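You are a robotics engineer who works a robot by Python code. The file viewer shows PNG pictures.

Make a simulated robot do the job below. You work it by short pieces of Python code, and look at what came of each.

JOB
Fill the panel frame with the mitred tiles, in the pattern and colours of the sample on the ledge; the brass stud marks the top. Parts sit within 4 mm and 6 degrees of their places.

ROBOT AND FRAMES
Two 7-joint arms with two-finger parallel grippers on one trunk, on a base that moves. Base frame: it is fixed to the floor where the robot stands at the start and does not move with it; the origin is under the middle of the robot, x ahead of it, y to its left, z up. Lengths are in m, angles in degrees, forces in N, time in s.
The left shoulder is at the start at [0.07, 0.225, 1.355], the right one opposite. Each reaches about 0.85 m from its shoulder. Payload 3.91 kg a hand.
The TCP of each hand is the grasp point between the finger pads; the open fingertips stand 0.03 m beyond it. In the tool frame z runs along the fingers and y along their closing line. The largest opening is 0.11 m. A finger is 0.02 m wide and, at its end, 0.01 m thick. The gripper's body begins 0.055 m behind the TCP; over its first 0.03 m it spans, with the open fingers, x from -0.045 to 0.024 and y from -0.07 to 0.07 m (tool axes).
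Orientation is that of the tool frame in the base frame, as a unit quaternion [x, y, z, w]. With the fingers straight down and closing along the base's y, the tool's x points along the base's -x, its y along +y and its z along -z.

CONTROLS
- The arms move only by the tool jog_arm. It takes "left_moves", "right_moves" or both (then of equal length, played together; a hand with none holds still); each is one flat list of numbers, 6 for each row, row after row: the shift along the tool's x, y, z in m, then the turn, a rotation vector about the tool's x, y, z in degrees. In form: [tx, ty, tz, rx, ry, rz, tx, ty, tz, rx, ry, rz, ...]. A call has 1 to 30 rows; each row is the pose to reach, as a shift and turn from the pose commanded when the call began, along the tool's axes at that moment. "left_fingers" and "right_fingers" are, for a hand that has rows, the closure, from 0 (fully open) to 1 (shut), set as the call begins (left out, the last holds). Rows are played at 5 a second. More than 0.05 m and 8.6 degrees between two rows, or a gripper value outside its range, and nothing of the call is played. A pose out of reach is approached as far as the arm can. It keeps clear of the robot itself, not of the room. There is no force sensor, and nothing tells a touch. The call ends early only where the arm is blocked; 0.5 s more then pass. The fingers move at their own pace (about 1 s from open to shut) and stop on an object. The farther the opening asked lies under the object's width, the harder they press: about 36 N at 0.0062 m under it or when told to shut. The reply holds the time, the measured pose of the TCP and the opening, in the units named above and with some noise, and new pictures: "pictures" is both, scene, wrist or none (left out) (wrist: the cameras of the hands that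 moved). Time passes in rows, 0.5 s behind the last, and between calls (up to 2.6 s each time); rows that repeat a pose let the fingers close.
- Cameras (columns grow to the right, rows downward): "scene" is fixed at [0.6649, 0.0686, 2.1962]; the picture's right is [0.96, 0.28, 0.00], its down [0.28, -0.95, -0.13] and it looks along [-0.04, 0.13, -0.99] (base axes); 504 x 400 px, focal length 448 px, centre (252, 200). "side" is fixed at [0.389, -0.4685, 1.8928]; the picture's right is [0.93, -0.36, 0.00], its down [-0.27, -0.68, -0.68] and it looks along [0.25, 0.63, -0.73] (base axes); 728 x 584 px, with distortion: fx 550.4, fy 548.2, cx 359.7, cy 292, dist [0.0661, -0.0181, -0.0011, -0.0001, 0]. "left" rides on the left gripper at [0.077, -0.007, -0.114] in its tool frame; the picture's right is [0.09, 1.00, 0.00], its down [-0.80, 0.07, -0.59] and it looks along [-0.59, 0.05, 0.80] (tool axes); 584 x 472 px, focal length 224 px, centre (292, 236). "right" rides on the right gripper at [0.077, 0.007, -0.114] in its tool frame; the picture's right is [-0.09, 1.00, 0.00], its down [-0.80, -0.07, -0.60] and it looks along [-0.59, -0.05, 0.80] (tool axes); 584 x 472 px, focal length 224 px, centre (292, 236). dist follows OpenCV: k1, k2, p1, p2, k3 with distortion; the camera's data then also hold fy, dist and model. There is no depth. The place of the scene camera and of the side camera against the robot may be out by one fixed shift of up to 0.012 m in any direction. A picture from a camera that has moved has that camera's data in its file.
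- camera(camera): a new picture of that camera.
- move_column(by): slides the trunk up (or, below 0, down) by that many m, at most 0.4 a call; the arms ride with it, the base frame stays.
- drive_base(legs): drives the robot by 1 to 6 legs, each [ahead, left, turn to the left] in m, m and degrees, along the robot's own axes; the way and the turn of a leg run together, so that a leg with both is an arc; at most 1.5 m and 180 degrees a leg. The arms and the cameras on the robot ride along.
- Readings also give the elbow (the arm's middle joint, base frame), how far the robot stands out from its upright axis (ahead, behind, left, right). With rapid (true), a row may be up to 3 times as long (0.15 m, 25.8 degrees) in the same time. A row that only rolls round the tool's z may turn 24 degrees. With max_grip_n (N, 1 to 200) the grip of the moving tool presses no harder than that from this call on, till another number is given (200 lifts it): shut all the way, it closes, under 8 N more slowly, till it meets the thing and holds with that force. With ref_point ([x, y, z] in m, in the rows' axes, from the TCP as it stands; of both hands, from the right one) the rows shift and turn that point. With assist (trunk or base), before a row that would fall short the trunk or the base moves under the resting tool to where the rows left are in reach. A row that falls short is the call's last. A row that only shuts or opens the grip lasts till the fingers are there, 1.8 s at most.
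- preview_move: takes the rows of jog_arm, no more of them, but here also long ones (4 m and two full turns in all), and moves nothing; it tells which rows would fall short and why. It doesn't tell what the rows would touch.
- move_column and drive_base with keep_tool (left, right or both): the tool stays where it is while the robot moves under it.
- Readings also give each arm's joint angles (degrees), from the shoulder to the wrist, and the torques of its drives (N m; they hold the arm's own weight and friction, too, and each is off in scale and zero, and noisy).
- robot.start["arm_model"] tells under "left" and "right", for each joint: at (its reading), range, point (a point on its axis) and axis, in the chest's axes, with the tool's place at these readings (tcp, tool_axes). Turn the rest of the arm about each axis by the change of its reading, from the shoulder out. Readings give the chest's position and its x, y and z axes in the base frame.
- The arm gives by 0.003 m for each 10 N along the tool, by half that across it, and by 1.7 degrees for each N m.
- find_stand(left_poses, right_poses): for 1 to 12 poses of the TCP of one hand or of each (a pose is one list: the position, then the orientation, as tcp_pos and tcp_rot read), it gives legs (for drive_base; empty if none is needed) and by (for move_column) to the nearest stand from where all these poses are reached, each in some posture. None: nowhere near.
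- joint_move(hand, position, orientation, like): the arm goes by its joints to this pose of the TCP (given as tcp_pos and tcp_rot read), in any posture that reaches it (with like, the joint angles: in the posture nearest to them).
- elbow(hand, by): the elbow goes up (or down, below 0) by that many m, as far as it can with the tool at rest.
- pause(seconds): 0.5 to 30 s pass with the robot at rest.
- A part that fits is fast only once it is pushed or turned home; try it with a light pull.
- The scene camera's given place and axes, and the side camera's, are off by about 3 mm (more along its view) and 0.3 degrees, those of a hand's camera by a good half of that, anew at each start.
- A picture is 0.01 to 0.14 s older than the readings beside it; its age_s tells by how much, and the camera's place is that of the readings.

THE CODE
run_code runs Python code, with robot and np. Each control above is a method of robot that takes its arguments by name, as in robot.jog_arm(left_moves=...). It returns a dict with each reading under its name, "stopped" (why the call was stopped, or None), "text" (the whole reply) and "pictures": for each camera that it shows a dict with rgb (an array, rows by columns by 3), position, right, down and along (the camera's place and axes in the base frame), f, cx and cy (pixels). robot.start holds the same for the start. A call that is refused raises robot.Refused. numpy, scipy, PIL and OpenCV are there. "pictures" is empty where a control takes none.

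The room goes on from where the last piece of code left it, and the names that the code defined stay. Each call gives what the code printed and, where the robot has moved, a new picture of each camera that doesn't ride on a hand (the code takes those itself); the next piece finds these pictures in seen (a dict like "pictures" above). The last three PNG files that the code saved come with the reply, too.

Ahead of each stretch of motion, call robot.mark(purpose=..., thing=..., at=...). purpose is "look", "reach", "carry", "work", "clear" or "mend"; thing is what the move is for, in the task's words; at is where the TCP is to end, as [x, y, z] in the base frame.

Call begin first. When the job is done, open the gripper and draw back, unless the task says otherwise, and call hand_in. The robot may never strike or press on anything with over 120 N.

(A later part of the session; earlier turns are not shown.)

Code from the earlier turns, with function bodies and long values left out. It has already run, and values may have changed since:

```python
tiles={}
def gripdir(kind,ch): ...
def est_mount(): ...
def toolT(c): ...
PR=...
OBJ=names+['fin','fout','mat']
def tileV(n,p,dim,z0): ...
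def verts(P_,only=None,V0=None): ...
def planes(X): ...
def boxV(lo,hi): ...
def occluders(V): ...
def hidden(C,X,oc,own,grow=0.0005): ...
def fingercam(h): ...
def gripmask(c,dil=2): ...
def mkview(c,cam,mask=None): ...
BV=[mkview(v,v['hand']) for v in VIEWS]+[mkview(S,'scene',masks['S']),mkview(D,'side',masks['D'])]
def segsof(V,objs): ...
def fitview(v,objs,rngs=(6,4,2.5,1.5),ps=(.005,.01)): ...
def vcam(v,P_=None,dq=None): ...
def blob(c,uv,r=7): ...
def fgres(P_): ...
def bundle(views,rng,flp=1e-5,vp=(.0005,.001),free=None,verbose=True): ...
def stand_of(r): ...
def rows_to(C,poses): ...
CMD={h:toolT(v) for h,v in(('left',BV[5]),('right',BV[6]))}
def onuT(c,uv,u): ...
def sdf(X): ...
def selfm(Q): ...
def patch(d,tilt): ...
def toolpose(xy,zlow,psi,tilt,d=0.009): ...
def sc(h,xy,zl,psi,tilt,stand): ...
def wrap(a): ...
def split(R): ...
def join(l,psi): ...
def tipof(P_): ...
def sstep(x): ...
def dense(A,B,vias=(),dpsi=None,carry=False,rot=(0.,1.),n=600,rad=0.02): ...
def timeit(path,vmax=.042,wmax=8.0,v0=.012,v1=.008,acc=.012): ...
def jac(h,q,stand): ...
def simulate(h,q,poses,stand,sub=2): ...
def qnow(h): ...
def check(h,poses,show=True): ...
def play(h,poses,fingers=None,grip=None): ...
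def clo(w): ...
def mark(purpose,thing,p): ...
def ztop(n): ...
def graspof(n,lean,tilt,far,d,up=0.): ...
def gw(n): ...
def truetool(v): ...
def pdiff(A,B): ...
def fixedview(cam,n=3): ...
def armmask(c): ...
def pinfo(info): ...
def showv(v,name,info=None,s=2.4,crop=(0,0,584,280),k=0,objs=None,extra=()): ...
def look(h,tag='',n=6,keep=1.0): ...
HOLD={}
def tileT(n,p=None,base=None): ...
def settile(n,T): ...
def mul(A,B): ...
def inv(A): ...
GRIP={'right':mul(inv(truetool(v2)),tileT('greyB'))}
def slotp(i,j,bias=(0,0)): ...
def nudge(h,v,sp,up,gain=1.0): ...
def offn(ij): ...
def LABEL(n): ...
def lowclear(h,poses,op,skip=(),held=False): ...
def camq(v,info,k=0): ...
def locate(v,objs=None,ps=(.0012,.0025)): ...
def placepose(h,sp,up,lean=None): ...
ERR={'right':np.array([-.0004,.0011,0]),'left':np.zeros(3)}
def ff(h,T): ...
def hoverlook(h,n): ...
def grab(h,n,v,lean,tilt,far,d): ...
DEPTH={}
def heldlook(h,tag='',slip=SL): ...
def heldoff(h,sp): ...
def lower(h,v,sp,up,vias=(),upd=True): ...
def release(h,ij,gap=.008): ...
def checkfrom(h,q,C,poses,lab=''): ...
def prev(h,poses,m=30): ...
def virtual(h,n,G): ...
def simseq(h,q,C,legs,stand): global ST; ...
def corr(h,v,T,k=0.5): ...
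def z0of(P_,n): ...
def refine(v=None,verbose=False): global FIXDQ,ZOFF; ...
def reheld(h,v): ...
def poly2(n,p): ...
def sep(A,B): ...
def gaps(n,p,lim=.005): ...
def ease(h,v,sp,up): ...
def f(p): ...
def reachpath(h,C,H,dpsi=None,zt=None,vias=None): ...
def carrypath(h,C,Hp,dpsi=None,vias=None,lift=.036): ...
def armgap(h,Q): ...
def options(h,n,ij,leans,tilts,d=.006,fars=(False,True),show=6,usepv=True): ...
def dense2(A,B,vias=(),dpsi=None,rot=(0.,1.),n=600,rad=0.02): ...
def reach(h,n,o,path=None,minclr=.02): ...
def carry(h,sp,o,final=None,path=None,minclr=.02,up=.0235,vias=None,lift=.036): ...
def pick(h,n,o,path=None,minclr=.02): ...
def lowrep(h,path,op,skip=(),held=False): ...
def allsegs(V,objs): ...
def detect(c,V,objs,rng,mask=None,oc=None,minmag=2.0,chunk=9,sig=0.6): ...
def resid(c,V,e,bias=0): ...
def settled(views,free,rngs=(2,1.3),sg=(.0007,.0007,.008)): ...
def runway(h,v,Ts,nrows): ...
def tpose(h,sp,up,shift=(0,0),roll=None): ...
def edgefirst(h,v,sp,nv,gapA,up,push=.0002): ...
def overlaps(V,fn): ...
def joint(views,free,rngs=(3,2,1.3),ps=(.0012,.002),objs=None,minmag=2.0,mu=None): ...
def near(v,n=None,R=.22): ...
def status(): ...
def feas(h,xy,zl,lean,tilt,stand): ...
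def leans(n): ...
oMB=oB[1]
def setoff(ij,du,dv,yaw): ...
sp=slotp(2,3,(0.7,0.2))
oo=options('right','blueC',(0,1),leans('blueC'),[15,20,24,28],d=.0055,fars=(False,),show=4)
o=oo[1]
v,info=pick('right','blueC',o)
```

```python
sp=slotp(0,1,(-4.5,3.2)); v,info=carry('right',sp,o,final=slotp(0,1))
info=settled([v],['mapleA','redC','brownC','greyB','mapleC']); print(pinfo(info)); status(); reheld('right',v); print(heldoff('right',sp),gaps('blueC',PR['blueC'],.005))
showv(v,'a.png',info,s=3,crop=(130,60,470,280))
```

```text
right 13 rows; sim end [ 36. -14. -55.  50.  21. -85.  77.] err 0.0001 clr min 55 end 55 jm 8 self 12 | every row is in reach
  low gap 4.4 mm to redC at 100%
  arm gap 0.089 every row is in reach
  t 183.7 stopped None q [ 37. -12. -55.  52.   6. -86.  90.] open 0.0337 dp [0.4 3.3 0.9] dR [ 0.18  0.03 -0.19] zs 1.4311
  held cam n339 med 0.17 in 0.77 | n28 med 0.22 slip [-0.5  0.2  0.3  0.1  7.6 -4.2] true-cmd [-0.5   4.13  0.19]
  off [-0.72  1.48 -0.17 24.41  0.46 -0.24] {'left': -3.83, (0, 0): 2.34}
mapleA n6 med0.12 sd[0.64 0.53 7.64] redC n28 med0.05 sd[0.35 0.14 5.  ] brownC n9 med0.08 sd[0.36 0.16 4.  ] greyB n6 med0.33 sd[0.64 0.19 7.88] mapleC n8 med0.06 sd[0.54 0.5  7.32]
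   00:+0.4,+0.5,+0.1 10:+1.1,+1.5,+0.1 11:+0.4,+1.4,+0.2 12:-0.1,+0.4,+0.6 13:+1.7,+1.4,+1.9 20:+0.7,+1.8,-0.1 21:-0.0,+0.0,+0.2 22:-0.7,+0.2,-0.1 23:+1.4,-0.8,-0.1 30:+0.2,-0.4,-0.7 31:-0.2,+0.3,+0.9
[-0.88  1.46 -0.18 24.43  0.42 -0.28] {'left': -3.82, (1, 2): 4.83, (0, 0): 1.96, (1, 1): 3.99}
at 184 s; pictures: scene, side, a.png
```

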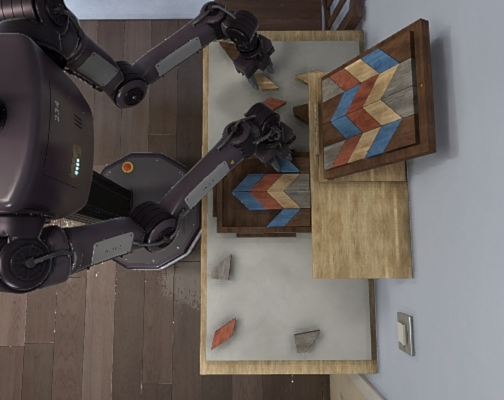

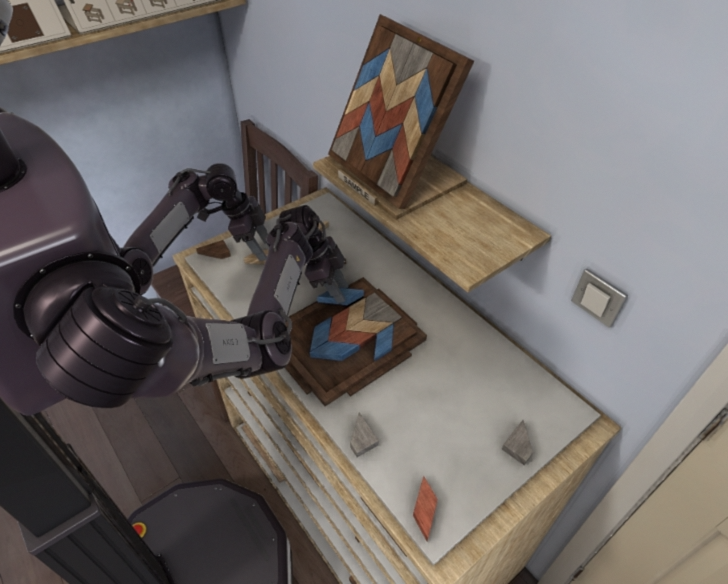

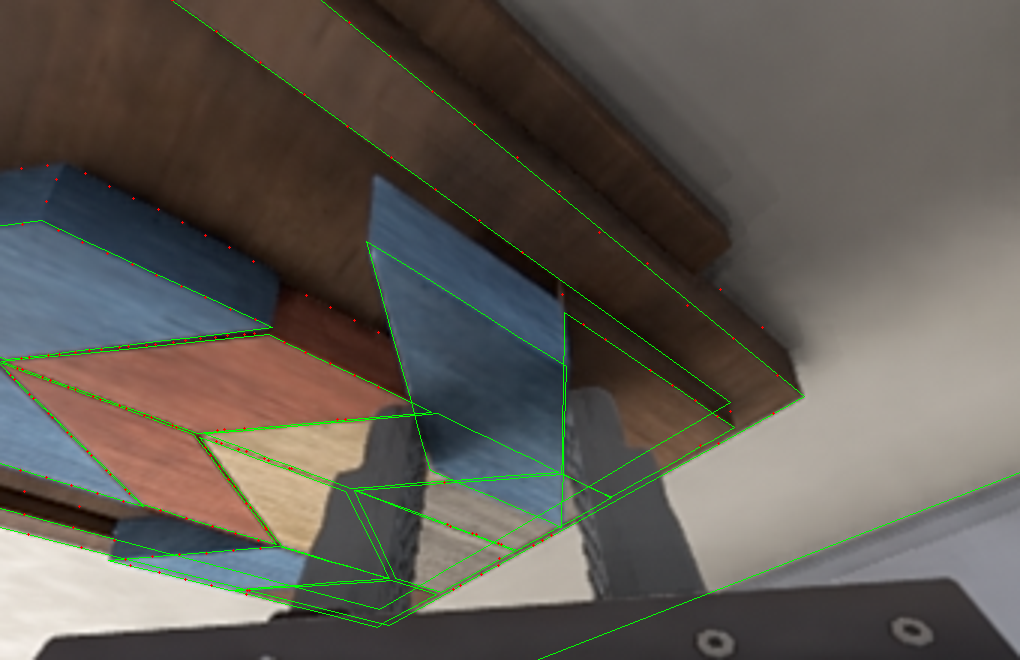

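```python
ERR['right']=np.array([-.0004,.0036,0.]); sp=slotp(0,1,(0.3,-0.2)); setoff((1,1),0.6,0.8,0.1)
v,info=lower('right',v,sp,.0078,vias=[(-5,3.2,14.5),(0,0,13)])
info=settled([v],['mapleA','redC','brownC']); print(pinfo(info)); status(); reheld('right',v); print(heldoff('right',sp),gaps('blueC',PR['blueC'],.005))
showv(v,'a.png',info,s=3,crop=(130,60,470,280))
```

```text
t 184.9 stopped None q [ 39. -12. -54.  47.  -4. -83.  99.] open 0.0337 dp [-0.6  2.7 -0.5] dR [ 0.09 -0.05  0.  ] zs 1.4307
  held cam n347 med 0.18 in 0.74 | n28 med 0.13 slip [ 0.1 -0.   0.3  0.1  3.5  0.9] true-cmd [-1.06  3.06 -0.35]
  off [-0.43 -0.8   0.14  7.35  0.18  0.  ]
mapleA n11 med0.45 sd[0.58 0.48 7.37] redC n31 med0.07 sd[0.32 0.14 5.06] brownC n12 med0.22 sd[0.14 0.11 4.19]
   00:+1.2,+0.5,+0.1 10:+1.1,+1.5,+0.1 11:+0.3,-0.1,-0.0 12:-0.5,-0.0,+0.5 13:+1.7,+1.4,+1.9 20:+0.7,+1.8,-0.1 21:-0.0,+0.0,+0.2 22:-0.7,+0.2,-0.1 23:+1.4,-0.8,-0.1 30:+0.2,-0.4,-0.7 31:-0.2,+0.3,+0.9
[-0.45 -0.81  0.14  7.36  0.19 -0.  ] {'left': 2.0, (1, 0): 0.84, (1, 2): 1.18, (0, 0): 2.88, (1, 1): 0.16}
at 185 s; pictures: scene, side, a.png
```

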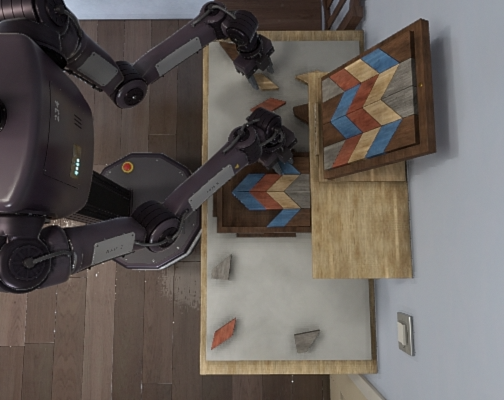

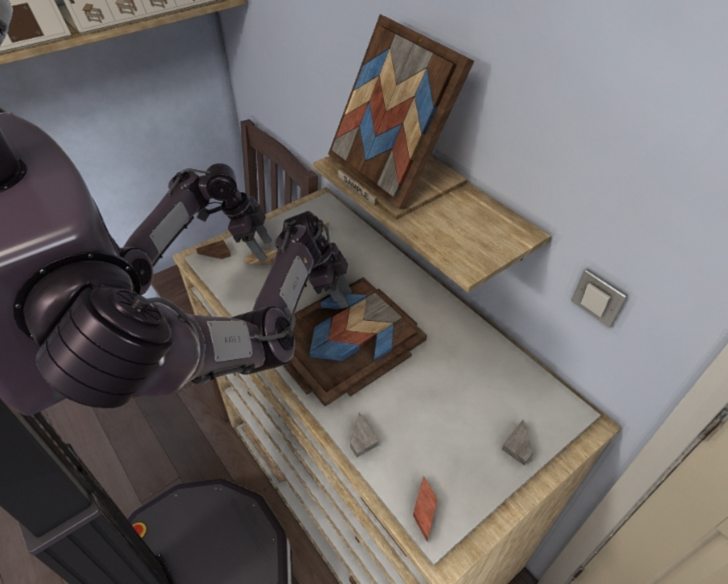

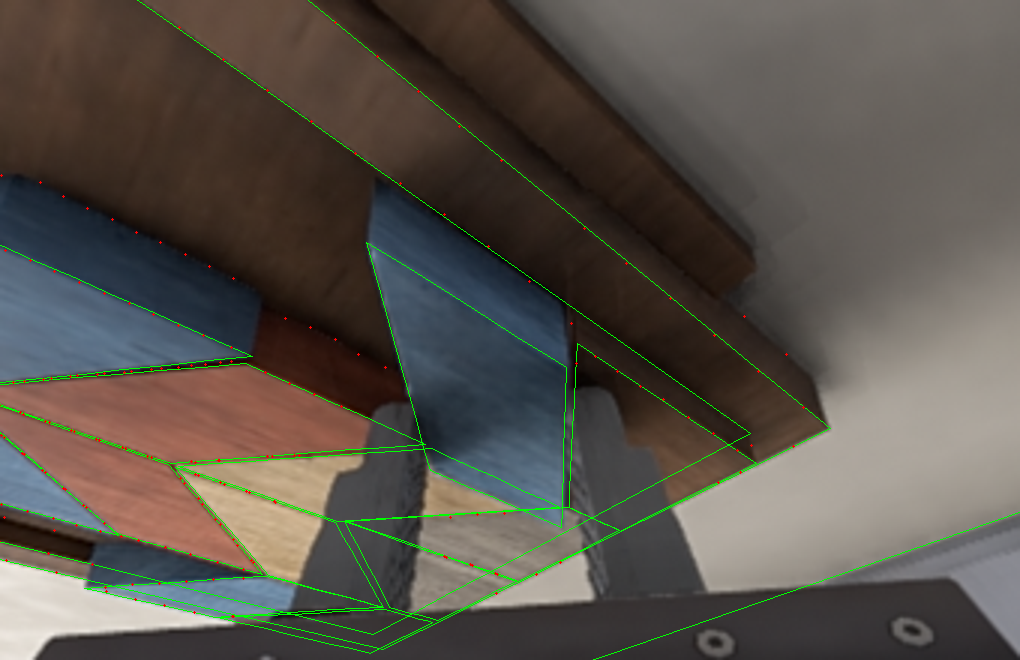

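```python
v,info=release('right',(0,1),.005); info=settled([v],['mapleA','redC','brownC','blueC','greyB']); print(pinfo(info)); status()
showv(v,'a.png',info,s=3,crop=(130,60,470,280)); ERR['right']=np.array([-.0003,.003,-.0007])
oRD=options('right','redD',(0,3),leans('redD'),[10,20,28],d=.0055,fars=(False,),show=4)
oGD=options('right','greyD',(0,4),leans('greyD'),[0,10,20],d=.0055,fars=(False,),show=3)
oGC=options('right','greyC',(3,4),leans('greyC'),[0,10,20],d=.0055,fars=(False,),show=3)
```

```text
t 185.7 stopped None q [ 39. -12. -54.  47.  -4. -83.  99.] open 0.0397 dp [-1.1  3.1 -0.3] dR [ 0.11 -0.06 -0.11] zs 1.4308
  released cam n375 med 0.18 in 0.74 n28 med 0.17 z -0.1 shift [-0.6  1.2  6.1] off nominal [-0.71  0.19  0.49]
mapleA n18 med0.25 sd[0.55 0.11 6.35] redC n31 med0.07 sd[0.33 0.14 5.16] brownC n9 med0.25 sd[0.13 0.16 3.83] blueC n28 med0.08 sd[0.14 0.12 2.13] greyB n11 med0.32 sd[0.21 0.53 7.44]
   00:+1.2,+0.3,+0.2 01:-0.9,+0.3,+0.6 10:+1.3,+1.2,+0.0 11:-0.1,-1.0,-0.3 12:-0.7,-0.1,+0.6 13:+1.7,+1.4,+1.9 20:+0.7,+1.8,-0.1 21:-0.0,+0.0,+0.2 22:-0.7,+0.2,-0.1 23:+1.4,-0.8,-0.1 30:+0.2,-0.4,-0.7 31:-0.2,+0.3,+0.9
0 cost 36 lean 212 tilt 28 far 0 turn 77,-77 clr 45 je 14 self 12 (16, 16) [-19  34  25  89 -67 -26  20] [ 30  -5 -75  68  36 -94  78] every row is in reach
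1 cost 38 lean 32 tilt 10 far 0 turn -102,102 clr 45 je 13 self 52 (18, 18) [ -1  11  13  89  23 -99 110] [ 20  -6 -46  74  -6 -92  95] every row is in reach
2 cost 45 lean 212 tilt 20 far 0 turn 77,-77 clr 45 je 5 self 15 (16, 16) [-12  31  25  88 -75 -39  23] [ 25  -3 -58  73  -5 -93 105] every row is in reach
3 cost 45 lean 32 tilt 20 far 0 turn -102,102 clr 45 je 7 self 60 (18, 18) [   3   18    2   84   24 -105  117] [ 25  -3 -58  73  -6 -93 105] every row is in reach
0 cost 43 lean 83 tilt 0 far 0 turn -52,-83 clr 46 je 2 self 45 (13, 15) [-13  -1   4 106   4 -93  88] [ 14 -10 -52  76  64 -96 168] right hand would fall short: row 30 (row 30: the arm would meet the robot's body; short by
1 cost 44 lean 83 tilt 10 far 0 turn -52,-83 clr 46 je 2 self 57 (13, 15) [-11  13 -11 105  10 -95 100] [  18  -13  -47   69   59 -104  168] right hand would fall short: row 28, 29, 30 (row 28: the arm would meet the robot's body; 
2 cost 56 lean 263 tilt 20 far 0 turn 127,-83 clr 46 je 2 self -3 (21, 15) [  -3  -21   30  103   10  -99 -125] [ -6 -20 -43  86  71 -56 -33] every row is in reach
0 cost 33 lean 190 tilt 20 far 0 turn 55,-10 clr 27 je 28 self 22 (16, 14) [ 33  32  -4  43 -52 -43  27] [  1  28 -38 109 -34 -75  78] every row is in reach
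1 cost 65 lean 190 tilt 10 far 0 turn 55,-10 clr 7 je 10 self 15 (16, 14) [ 42  27   0  31 -49 -56  17] [  0   8 -17 100 -70 -85  88] every row is in reach
2 cost 100 lean 10 tilt 0 far 0 turn -124,-10 clr -7 je 6 self 59 (21, 14) [ 48  14  18  25  16 -73 131] [  2   6 -36  97  52 -98 164] every row is in reach
at 186 s; pictures: scene, side, a.png
```

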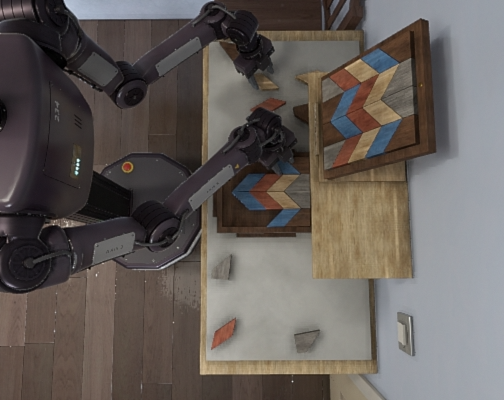

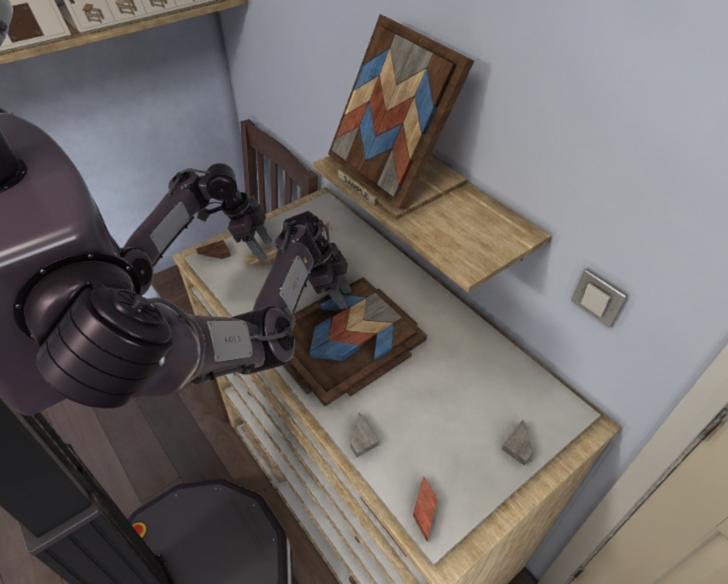

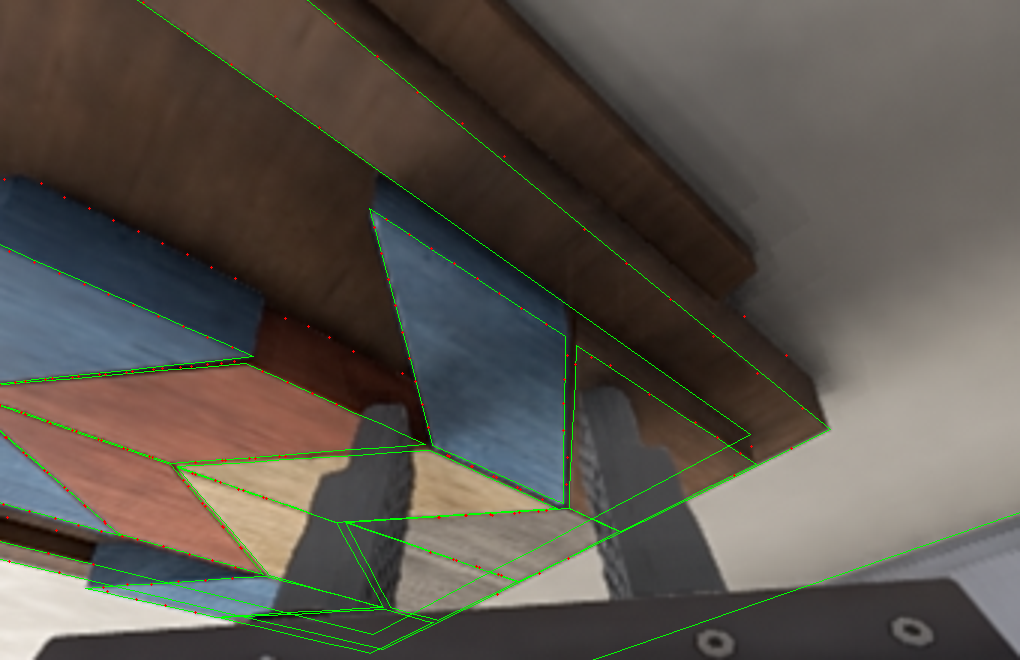

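```python
oRD0=oRD[0]; vR,info=reach('right','redD',oRD0); showv(vR,'b.png',info,s=1.6)
v,info,good=hoverlook('left','mapleB'); assert good
o=oMB; v,info=grab('left','mapleB',v,o['lean'],o['tilt'],o['far'],o['d']); showv(v,'a.png',info,s=1.6)
print({k:gaps('mapleB',slotp(0,2,k),.006) for k in[(0,0),(-7,3.5),(0,0.3)]})
```

```text
right 16 rows; sim end [-19.  35.  27.  91. -71. -26.  23.] err 0.0001 clr min 45 end 97 jm 11 self 20 | every row is in reach
  low gap 11.0 mm to redD at 100%
  arm gap 0.096 at grasp 95.1 mm to greyD
  t 190.0 stopped None q [-18.  35.  26.  91. -71. -26.  23.] open 0.0552 dp [2.3 3.1 1. ] dR [ 0.33 -0.1  -0.08] zs 1.431
  hover cam n154 med 0.19 in 0.74 cam n156 med 0.12 in 0.88 redD n38 med 0.10 moved [0.6 0.4 1.9] true-cmd (array([1.17, 1.97, 0.32]), array([0.22, 0.09, 0.08]))
  hover cam n140 med 0.13 in 0.87 cam n140 med 0.13 in 0.87 mapleB n41 med 0.23 moved [ 0.2  0.  -0.4] true-cmd (array([0.15, 0.14, 2.32]), array([-0.15, -0.24, -0.11]))
  t 190.9 stopped None q [ 13.  -4.  39.  81. -60. -80. -19.] open 0.0547 dp [1.4 2.5 4.4] dR [-0.25  0.15 -0.05] zs 1.431
  at cam n121 med 0.17 in 0.82 n42 med 0.37 moved [ 0.2 -0.1  1.8] true-G (array([0.99, 0.23, 1.92]), array([-0.09,  0.29,  0.2 ]))
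Traceback (most recent call last):
  File "code109", line 4, in <module>
    o=oMB; v,info=grab('left','mapleB',v,o['lean'],o['tilt'],o['far'],o['d']); showv(v,'a.png',info,s=1.6)
                  ~~~~^^^^^^^^^^^^^^^^^^^^^^^^^^^^^^^^^^^^^^^^^^^^^^^^^^^^^^^
  File "code46", line 8, in grab
    if not(i['n']>=10 and i['med']<.35): showv(v,'a.png',info); raise RuntimeError('tile not as expected')
                                                                ^^^^^^^^^^^^^^^^^^^^^^^^^^^^^^^^^^^^^^^^^^
RuntimeError: tile not as expected
at 191 s; pictures: scene, side, b.png, a.png
```

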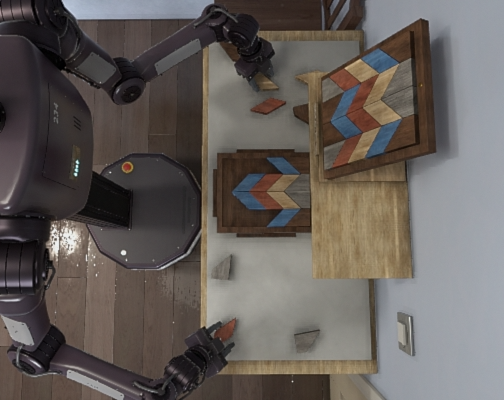

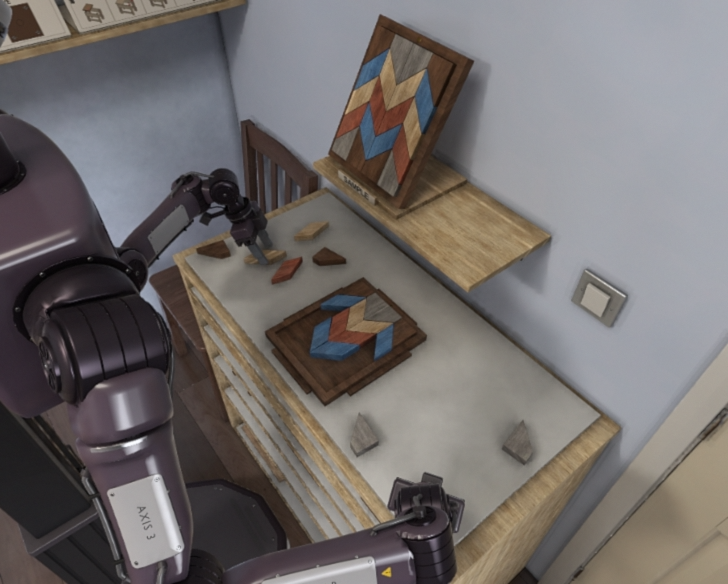

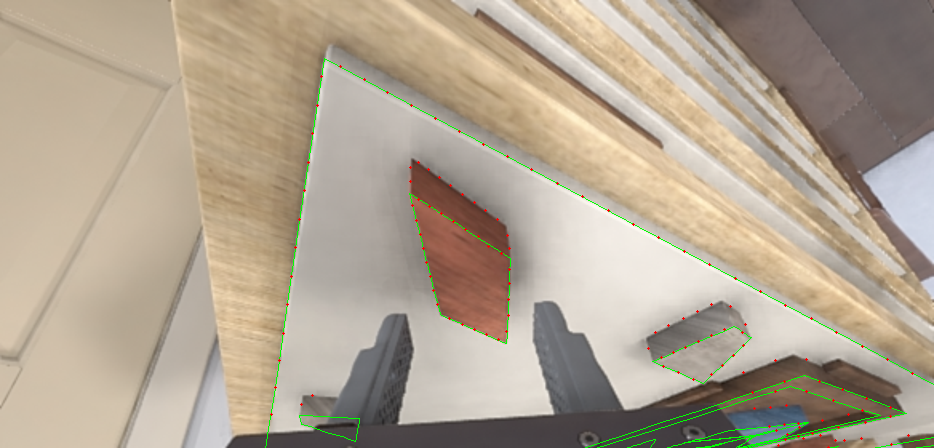

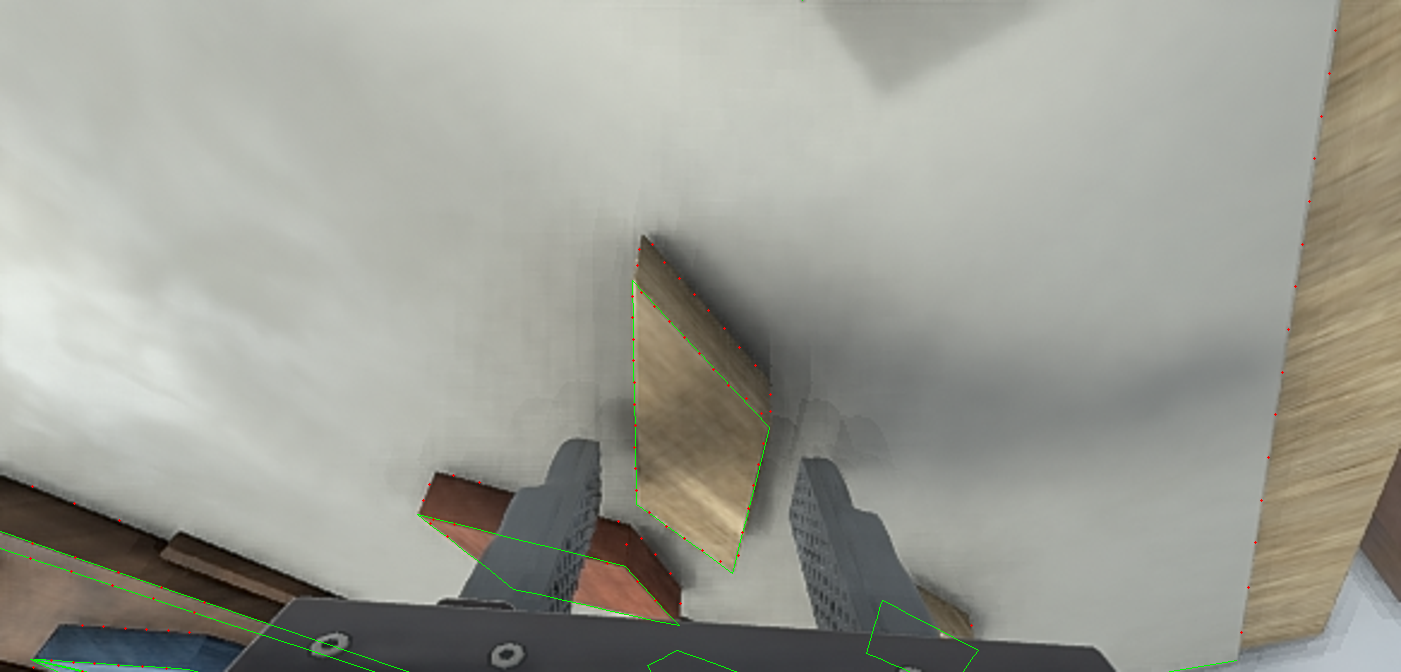

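```python
def closeon(h,n,Gc):
    r=play(h,[Gc],1.0,grip=15)
    if abs(r[h+'_grip_width']-gw(n))>.003: r=play(h,[Gc])
    assert abs(r[h+'_grip_width']-gw(n))<.003,'width'
    v=look(h,'closed '+n,keep=0); locate(v,[o for o in OBJ if o!=n]); A=truetool(v)
    Tt=tileT(n); y=A[1][:,1]; PR[n][:2]-=y[:2]*((Tt[0]-A[0])@y); g=PR[n][2]+gripdir(tiles[n]['kind'],tiles[n]['ch']); PR[n][2]+=wrap(2*(np.arctan2(y[1],y[0])+np.pi/2-g))/2
    v['locked']=True; info=joint([v],{n:(.0006,.0006,.006,.00015,.003,.003)},rngs=(2.5,1.2),objs=[n]); v['locked']=False
    GRIP[h]=mul(inv(A),tileT(n)); HOLD[h]=n; low=min((A[0]+A[1]@[x,0,.0298])[2] for x in(-.0097,.0097)); DEPTH[h]=ztop(n)+PR[n][3]-low
    for w in BV: w['objs']=[o for o in w.get('objs',OBJ) if o!=n]
    print('  closed',pinfo(info),'in tool',np.round(GRIP[h][0]*1000,1),'depth %.1f'%(DEPTH[h]*1000)); return v,info
def grab(h,n,v,lean,tilt,far,d):
    G=graspof(n,lean,tilt,far,d); mark('reach',LABEL(n),G[0]); Gc=corr(h,v,G)
    poses=timeit(dense(CMD[h],Gc,rot=(0,0)),v0=.008,v1=.005); Q,c,ok=check(h,poses,False); assert ok,'preview'
    play(h,poses); p0=PR[n].copy()
    v=look(h,'at '+n,keep=0); locate(v); info=joint([v],{n:(.001,.001,.02),**near(v,n)},rngs=(2.5,1.3),ps=(.0012,.0025)); i=info[n]; A=truetool(v)
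    print('  at',camq(v,info),'n%d med %.2f'%(i['n'],i['med']),'moved',np.round((PR[n]-p0)[:3]*1000,1),'true-G',pdiff(A,G))
    if not(i['n']>=10 and i['med']<.42): showv(v,'a.png',info); raise RuntimeError('tile not as expected')
    dz=A[0][2]-G[0][2]; Gc=CMD[h] if abs(dz)<.0009 else (CMD[h][0]-[0,0,dz*.8],CMD[h][1])
    return closeon(h,n,Gc)
v,info,good=hoverlook('left','mapleB'); G=graspof('mapleB',o['lean'],o['tilt'],False,.0055); dz=truetool(v)[0][2]-G[0][2]; print(dz)
v,info=closeon('left','mapleB',(CMD['left'][0]-[0,0,dz],CMD['left'][1])); showv(v,'a.png',info,s=2)
print({k:gaps('mapleB',slotp(0,2,k),.006) for k in[(0,0),(-7,3.5),(0,0.3)]})
```

```text
hover cam n121 med 0.17 in 0.83 cam n122 med 0.17 in 0.84 mapleB n42 med 0.36 moved [ 0.1 -0.  -0.4] true-cmd (array([1.34, 0.43, 4.28]), array([-0.24,  0.03,  0.08]))
0.0019553836933959845
  t 192.6 stopped None q [ 12.  -3.  38.  81. -59. -79. -19.] open 0.034 dp [2.3 0.5 3.8] dR [ 0.01 -0.12 -0.1 ] zs 1.4311
  closed mapleB n35 med0.32 sd[0.13 0.09 1.71 0.13 2.57 2.63] in tool [ 7.2  0.2 34.6] depth 5.9
{(0, 0): {'left': 0.99, (1, 2): 0.62, (1, 1): 2.49, (1, 3): -1.04, (0, 1): 0.07}, (-7, 3.5): {'left': -2.51, (1, 2): 4.18, (1, 3): 1.52, (0, 1): 2.56}, (0, 0.3): {'left': 0.69, (1, 2): 0.92, (1, 1): 2.71, (1, 3): -0.83, (0, 1): -0.14}}
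at 193 s; pictures: scene, side, a.png
```

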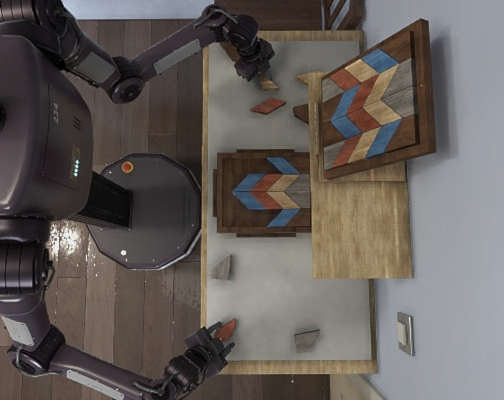

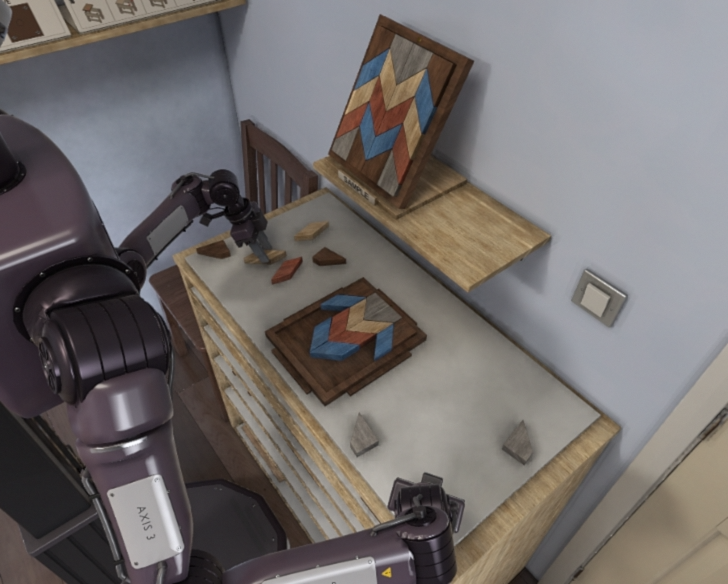

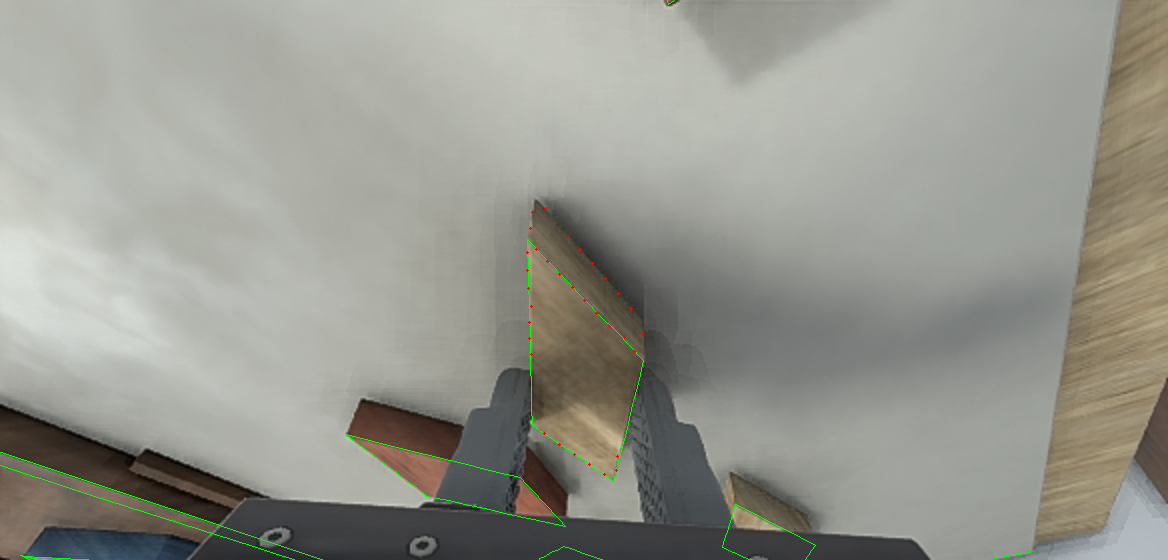

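```python
ERR['left']=np.array([.0008,.0003,.0028]); sp=slotp(0,2,(-8,4.4)); v,info=carry('left',sp,o,final=slotp(0,2))
info=settled([v],['mapleA','redC','blueA','blueC','blueD','redB']); print(pinfo(info)); status(); reheld('left',v); print(heldoff('left',sp),gaps('mapleB',PR['mapleB'],.006))
showv(v,'a.png',info,s=3,crop=(130,60,470,280))
```

```text
left 11 rows; sim end [  5.  -5.  -7.  90. -40. -77.   3.] err 0.0002 clr min 91 end 94 jm 12 self 6 | every row is in reach
  low gap 4.4 mm to blueC at 100%
  arm gap 0.370 every row is in reach
  t 195.2 stopped None q [  6.  -4.  -7.  90. -43. -77.   5.] open 0.034 dp [1.3 1.3 3.1] dR [0.52 0.17 0.1 ] zs 1.4317
  held cam n271 med 0.16 in 0.87 | n36 med 0.13 slip [-0.4  0.4 -0.4  0.2  8.5 -6.1] true-cmd [-0.11  1.05  2.8 ]
  off [-1.37  1.35 -0.11 23.71  0.77 -0.23] {'left': -4.85, (1, 3): 3.75, (0, 1): 2.63}
mapleA n8 med0.25 sd[0.43 0.12 5.72] redC n10 med0.13 sd[0.47 0.34 6.78] blueA n42 med0.20 sd[0.12 0.11 2.3 ] blueC n4 med0.46 sd[0.7 0.3 7.4] blueD n26 med0.05 sd[0.22 0.16 3.06] redB n9 med0.06 sd[0.44 0.34 6.8 ]
   00:+1.2,+0.3,+0.2 01:-0.9,-0.1,+0.6 10:+1.3,+1.2,+0.0 11:+0.0,-1.1,-0.4 12:-0.6,-0.2,+0.9 13:+1.6,+0.9,+1.7 20:+0.7,+1.8,-0.1 21:-0.0,+0.0,+0.2 22:-0.7,+0.1,-0.0 23:+1.7,-1.1,-0.1 30:+0.2,-0.4,-0.7 31:-0.2,+0.3,+0.9
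[-1.36  1.28 -0.1  23.75  0.78 -0.21] {'left': -4.78, (1, 3): 4.31, (0, 1): 2.43}
at 195 s; pictures: scene, side, a.png
```

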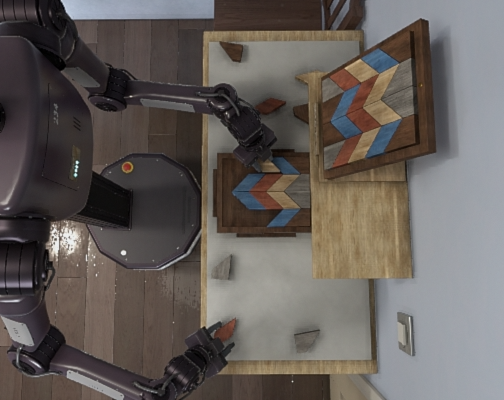

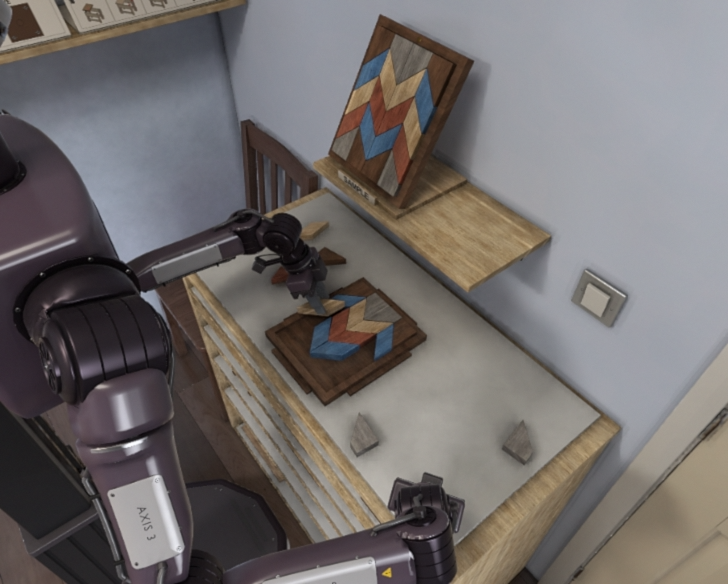

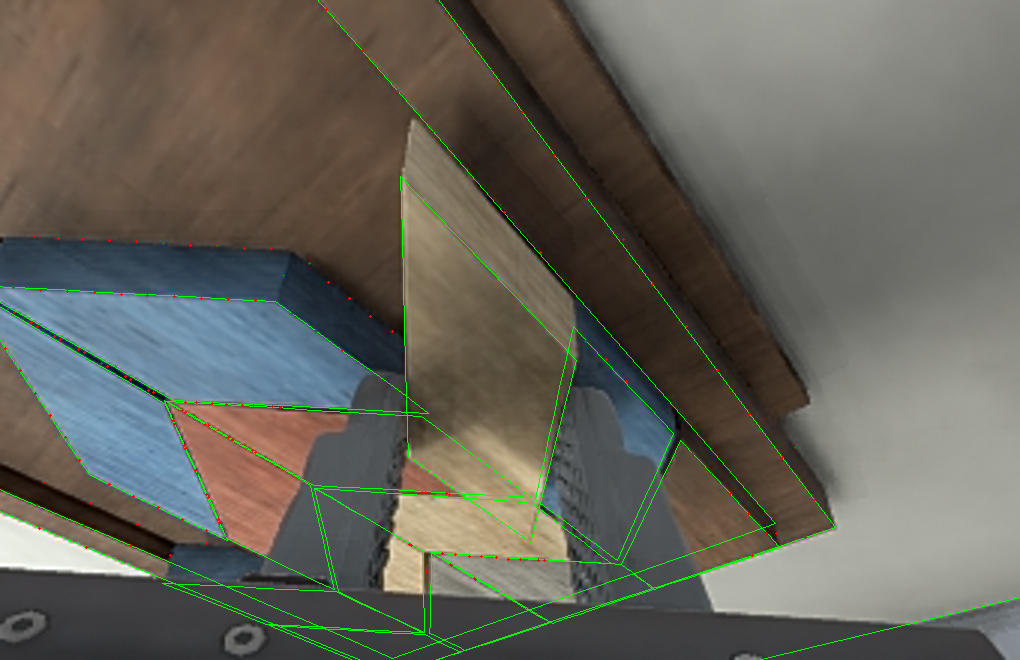

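```python
sp=slotp(0,2,(0.8,-0.1)); setoff((1,3),1.2,0.1,0.7)
v,info=lower('left',v,sp,.0087,vias=[(-9,4.3,14.5),(-5,0,13.2),(0,0,12.5)])
info=settled([v],['redC','blueA','blueC','blueD'],sg=(.001,.001,.012)); print(pinfo(info)); status(); reheld('left',v); print(heldoff('left',sp),gaps('mapleB',PR['mapleB'],.005))
showv(v,'a.png',info,s=3,crop=(130,60,470,280))
```

```text
t 196.6 stopped None q [  8.  -3.  -8.  85. -41. -74.   4.] open 0.034 dp [0.8 0.9 3.2] dR [ 0.19  0.08 -0.19] zs 1.4317
  held cam n269 med 0.18 in 0.74 | n36 med 0.14 slip [-0.1  0.  -2.8  0.1  5.1  0.9] true-cmd [0.44 0.92 3.1 ]
  off [-0.01  0.18 -0.24  9.12  0.13 -0.01]
redC n13 med0.07 sd[0.41 0.29 5.85] blueA n53 med0.13 sd[0.1  0.09 1.82] blueC n4 med0.10 sd[1.   0.34 8.9 ] blueD n30 med0.06 sd[0.2  0.15 2.95]
   00:+1.2,+0.3,+0.2 01:-0.9,-0.3,+0.6 10:+1.3,+1.2,+0.0 11:+0.0,-1.1,-0.4 12:+0.5,-0.7,+0.3 13:+1.8,+0.2,-0.6 20:+0.7,+1.8,-0.1 21:-0.0,+0.0,+0.2 22:-0.7,+0.1,-0.0 23:+1.7,-1.0,-0.2 30:+0.2,-0.4,-0.7 31:-0.2,+0.3,+0.9
[ 0.03  0.16 -0.25  9.11  0.13 -0.02] {'left': 0.73, (1, 2): 1.37, (1, 1): 1.97, (1, 3): 1.48, (0, 1): -1.01}
at 197 s; pictures: scene, side, a.png
```

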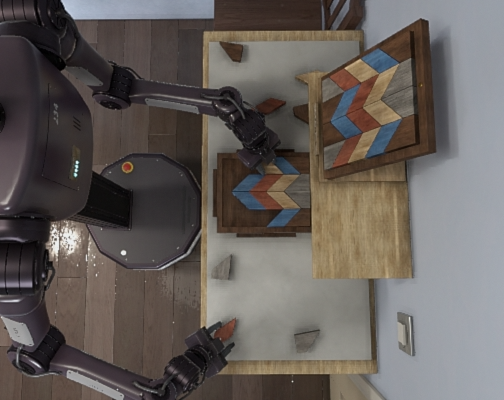

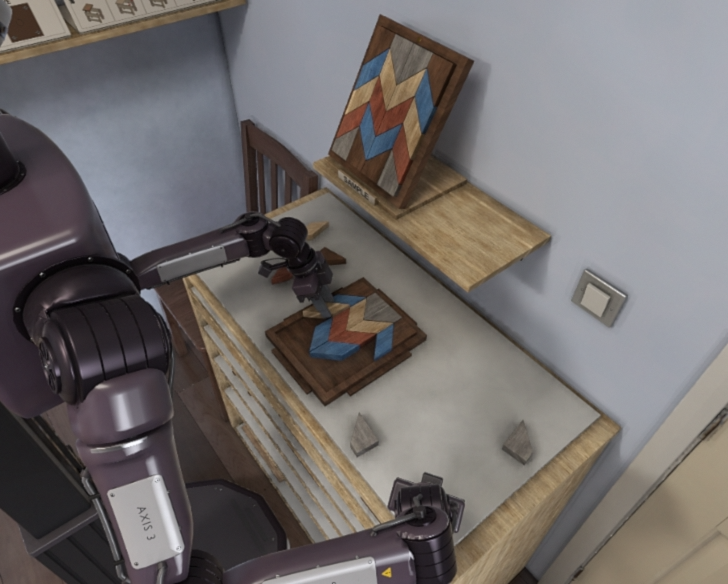

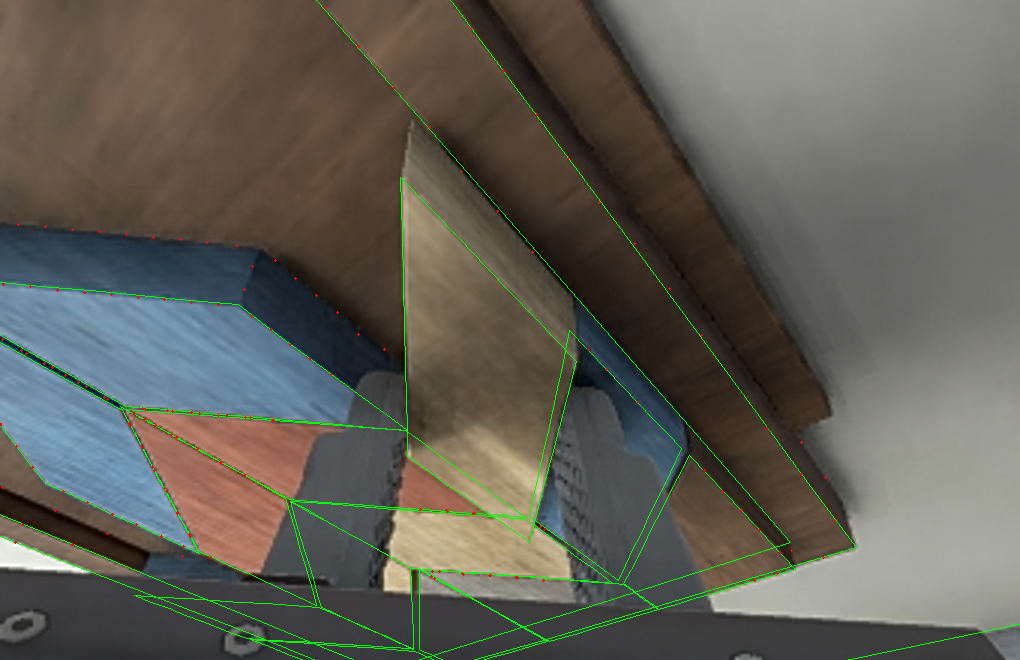

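```python
setoff((0,1),0.4,0.1,0.2)
v,info=release('left',(0,2),.005); info=settled([v],['redC','blueA','blueC','blueD','mapleB','mapleA']); print(pinfo(info)); status()
showv(v,'a.png',info,s=3,crop=(130,60,470,280))
print('mapleD'); oD=options('left','mapleD',(3,2),leans('mapleD'),[20,28,34],d=.0055,fars=(False,),show=4)
print('brownB'); oW=options('left','brownB',(1,4),leans('brownB'),[20,28,34],d=.0055,fars=(False,),show=3)
print('brownA'); oA=options('left','brownA',(2,4),leans('brownA'),[0,10,20,28],d=.0055,fars=(False,),show=3)
print('redA'); oR=options('left','redA',(3,3),leans('redA'),[0,10,20,28],d=.0055,fars=(False,),show=3)
```

```text
t 197.3 stopped None q [  8.  -3.  -8.  85. -41. -74.   4.] open 0.04 dp [0.8 0.8 3.4] dR [ 0.29  0.02 -0.17] zs 1.4317
  released cam n306 med 0.13 in 0.83 n30 med 0.22 z 0.1 shift [-1.1 -0.3 -2.2] off nominal [-0.29 -0.29 -0.37]
redC n18 med0.07 sd[0.24 0.11 5.12] blueA n51 med0.11 sd[0.1  0.09 1.77] blueC n11 med0.03 sd[0.36 0.28 5.92] blueD n30 med0.05 sd[0.2  0.14 2.83] mapleB n30 med0.20 sd[0.13 0.11 2.61] mapleA n12 med0.31 sd[0.42 0.12 5.77]
   00:+1.2,+0.3,+0.2 01:-0.2,+0.3,+0.0 02:-0.3,-0.3,-0.3 10:+1.3,+1.2,+0.0 11:+0.1,-1.1,-0.3 12:+0.3,-1.0,-0.1 13:+1.8,+0.0,-0.8 20:+0.7,+1.8,-0.1 21:-0.0,+0.0,+0.2 22:-0.7,+0.1,-0.0 23:+1.7,-1.0,-0.2 30:+0.2,-0.4,-0.7 31:-0.2,+0.3,+0.9
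mapleD
0 cost 46 lean 195 tilt 28 far 0 turn 60,29 clr 34 je 2 self 11 (13, 15) [ 23  12  -3  61  -8 -57  24] [ 34 -21 -66  43  34 -84  75] left hand would fall short: row 28, 29, 30 (row 28: the arm would meet the robot's body; s
1 cost 47 lean 195 tilt 34 far 0 turn 60,29 clr 53 je 2 self 9 (13, 15) [ 19  13  -5  65  -4 -51  25] [ 36 -20 -73  41  28 -86  86] left hand would fall short: row 28, 29, 30 (row 28: the arm would meet the robot's body; s
2 cost 66 lean 195 tilt 20 far 0 turn 60,29 clr 9 je 4 self 9 (13, 15) [ 29  11   0  54 -11 -64  23] [ 32 -19 -57  48  27 -85  75] left hand would fall short: row 28, 29, 30 (row 28: the arm would meet the robot's body; s
brownB
0 cost 27 lean 104 tilt 28 far 0 turn -30,75 clr 31 je 23 self 14 (9, 14) [ 42   9  20  29 -56 -64 -44] [ 12  19 -70 102  39 -75  34] every row is in reach
1 cost 28 lean 104 tilt 34 far 0 turn -30,75 clr 37 je 18 self 16 (9, 14) [ 44  11  26  23 -57 -62 -49] [ -5   6 -57  99  60 -56  -3] every row is in reach
2 cost 42 lean 104 tilt 20 far 0 turn -30,75 clr 14 je 26 self 10 (9, 14) [ 41   9  13  34 -54 -67 -39] [  8  17 -56 102   3 -81  55] every row is in reach
brownA
0 cost 57 lean 170 tilt 10 far 0 turn 35,189 clr 86 je 2 self 1 (13, 28) [  3  -2  42  92 -49 -84  -2] [  18  -12  -47   70   60 -105  168] every row is in reach
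1 cost 58 lean 350 tilt 0 far 0 turn 215,-170 clr 85 je 15 self 2 (32, 26) [  4   4  19  87  38 -93 114] [  7  -7 -35  86 -15 -95  52] left hand would fall short: row 9, 10, 11, 12, 13, 14, 20, 21, 22, 23, 24, 25, 26, 27, 28 
2 cost 60 lean 170 tilt 10 far 0 turn 35,-170 clr 86 je 2 self -8 (13, 26) [  3  -2  42  92 -49 -84  -2] [  12  -19  -15   72  -54 -104 -105] every row is in reach
redA
0 cost 30 lean 209 tilt 10 far 0 turn 74,15 clr 71 je 10 self 3 (14, 13) [  7   6  -5  85  -9 -84  43] [ 23 -13 -51  65  12 -90  85] left hand would fall short: row 26, 27, 28, 29 (row 26: the arm would meet the robot's bod
1 cost 31 lean 209 tilt 20 far 0 turn 74,15 clr 83 je 11 self 9 (14, 13) [  4  14 -16  90   0 -76  48] [ 28 -12 -63  62  19 -91  87] left hand would fall short: row 27, 28, 29 (row 27: the arm would meet the robot's body; s
2 cost 33 lean 209 tilt 28 far 0 turn 74,15 clr 79 je 10 self 14 (14, 13) [  3  22 -27  93   9 -71  51] [ 31 -13 -74  58  28 -93  87] left hand would fall short: row 28, 29 (row 28: the arm would meet the robot's body; short
at 197 s; pictures: scene, side, a.png
```

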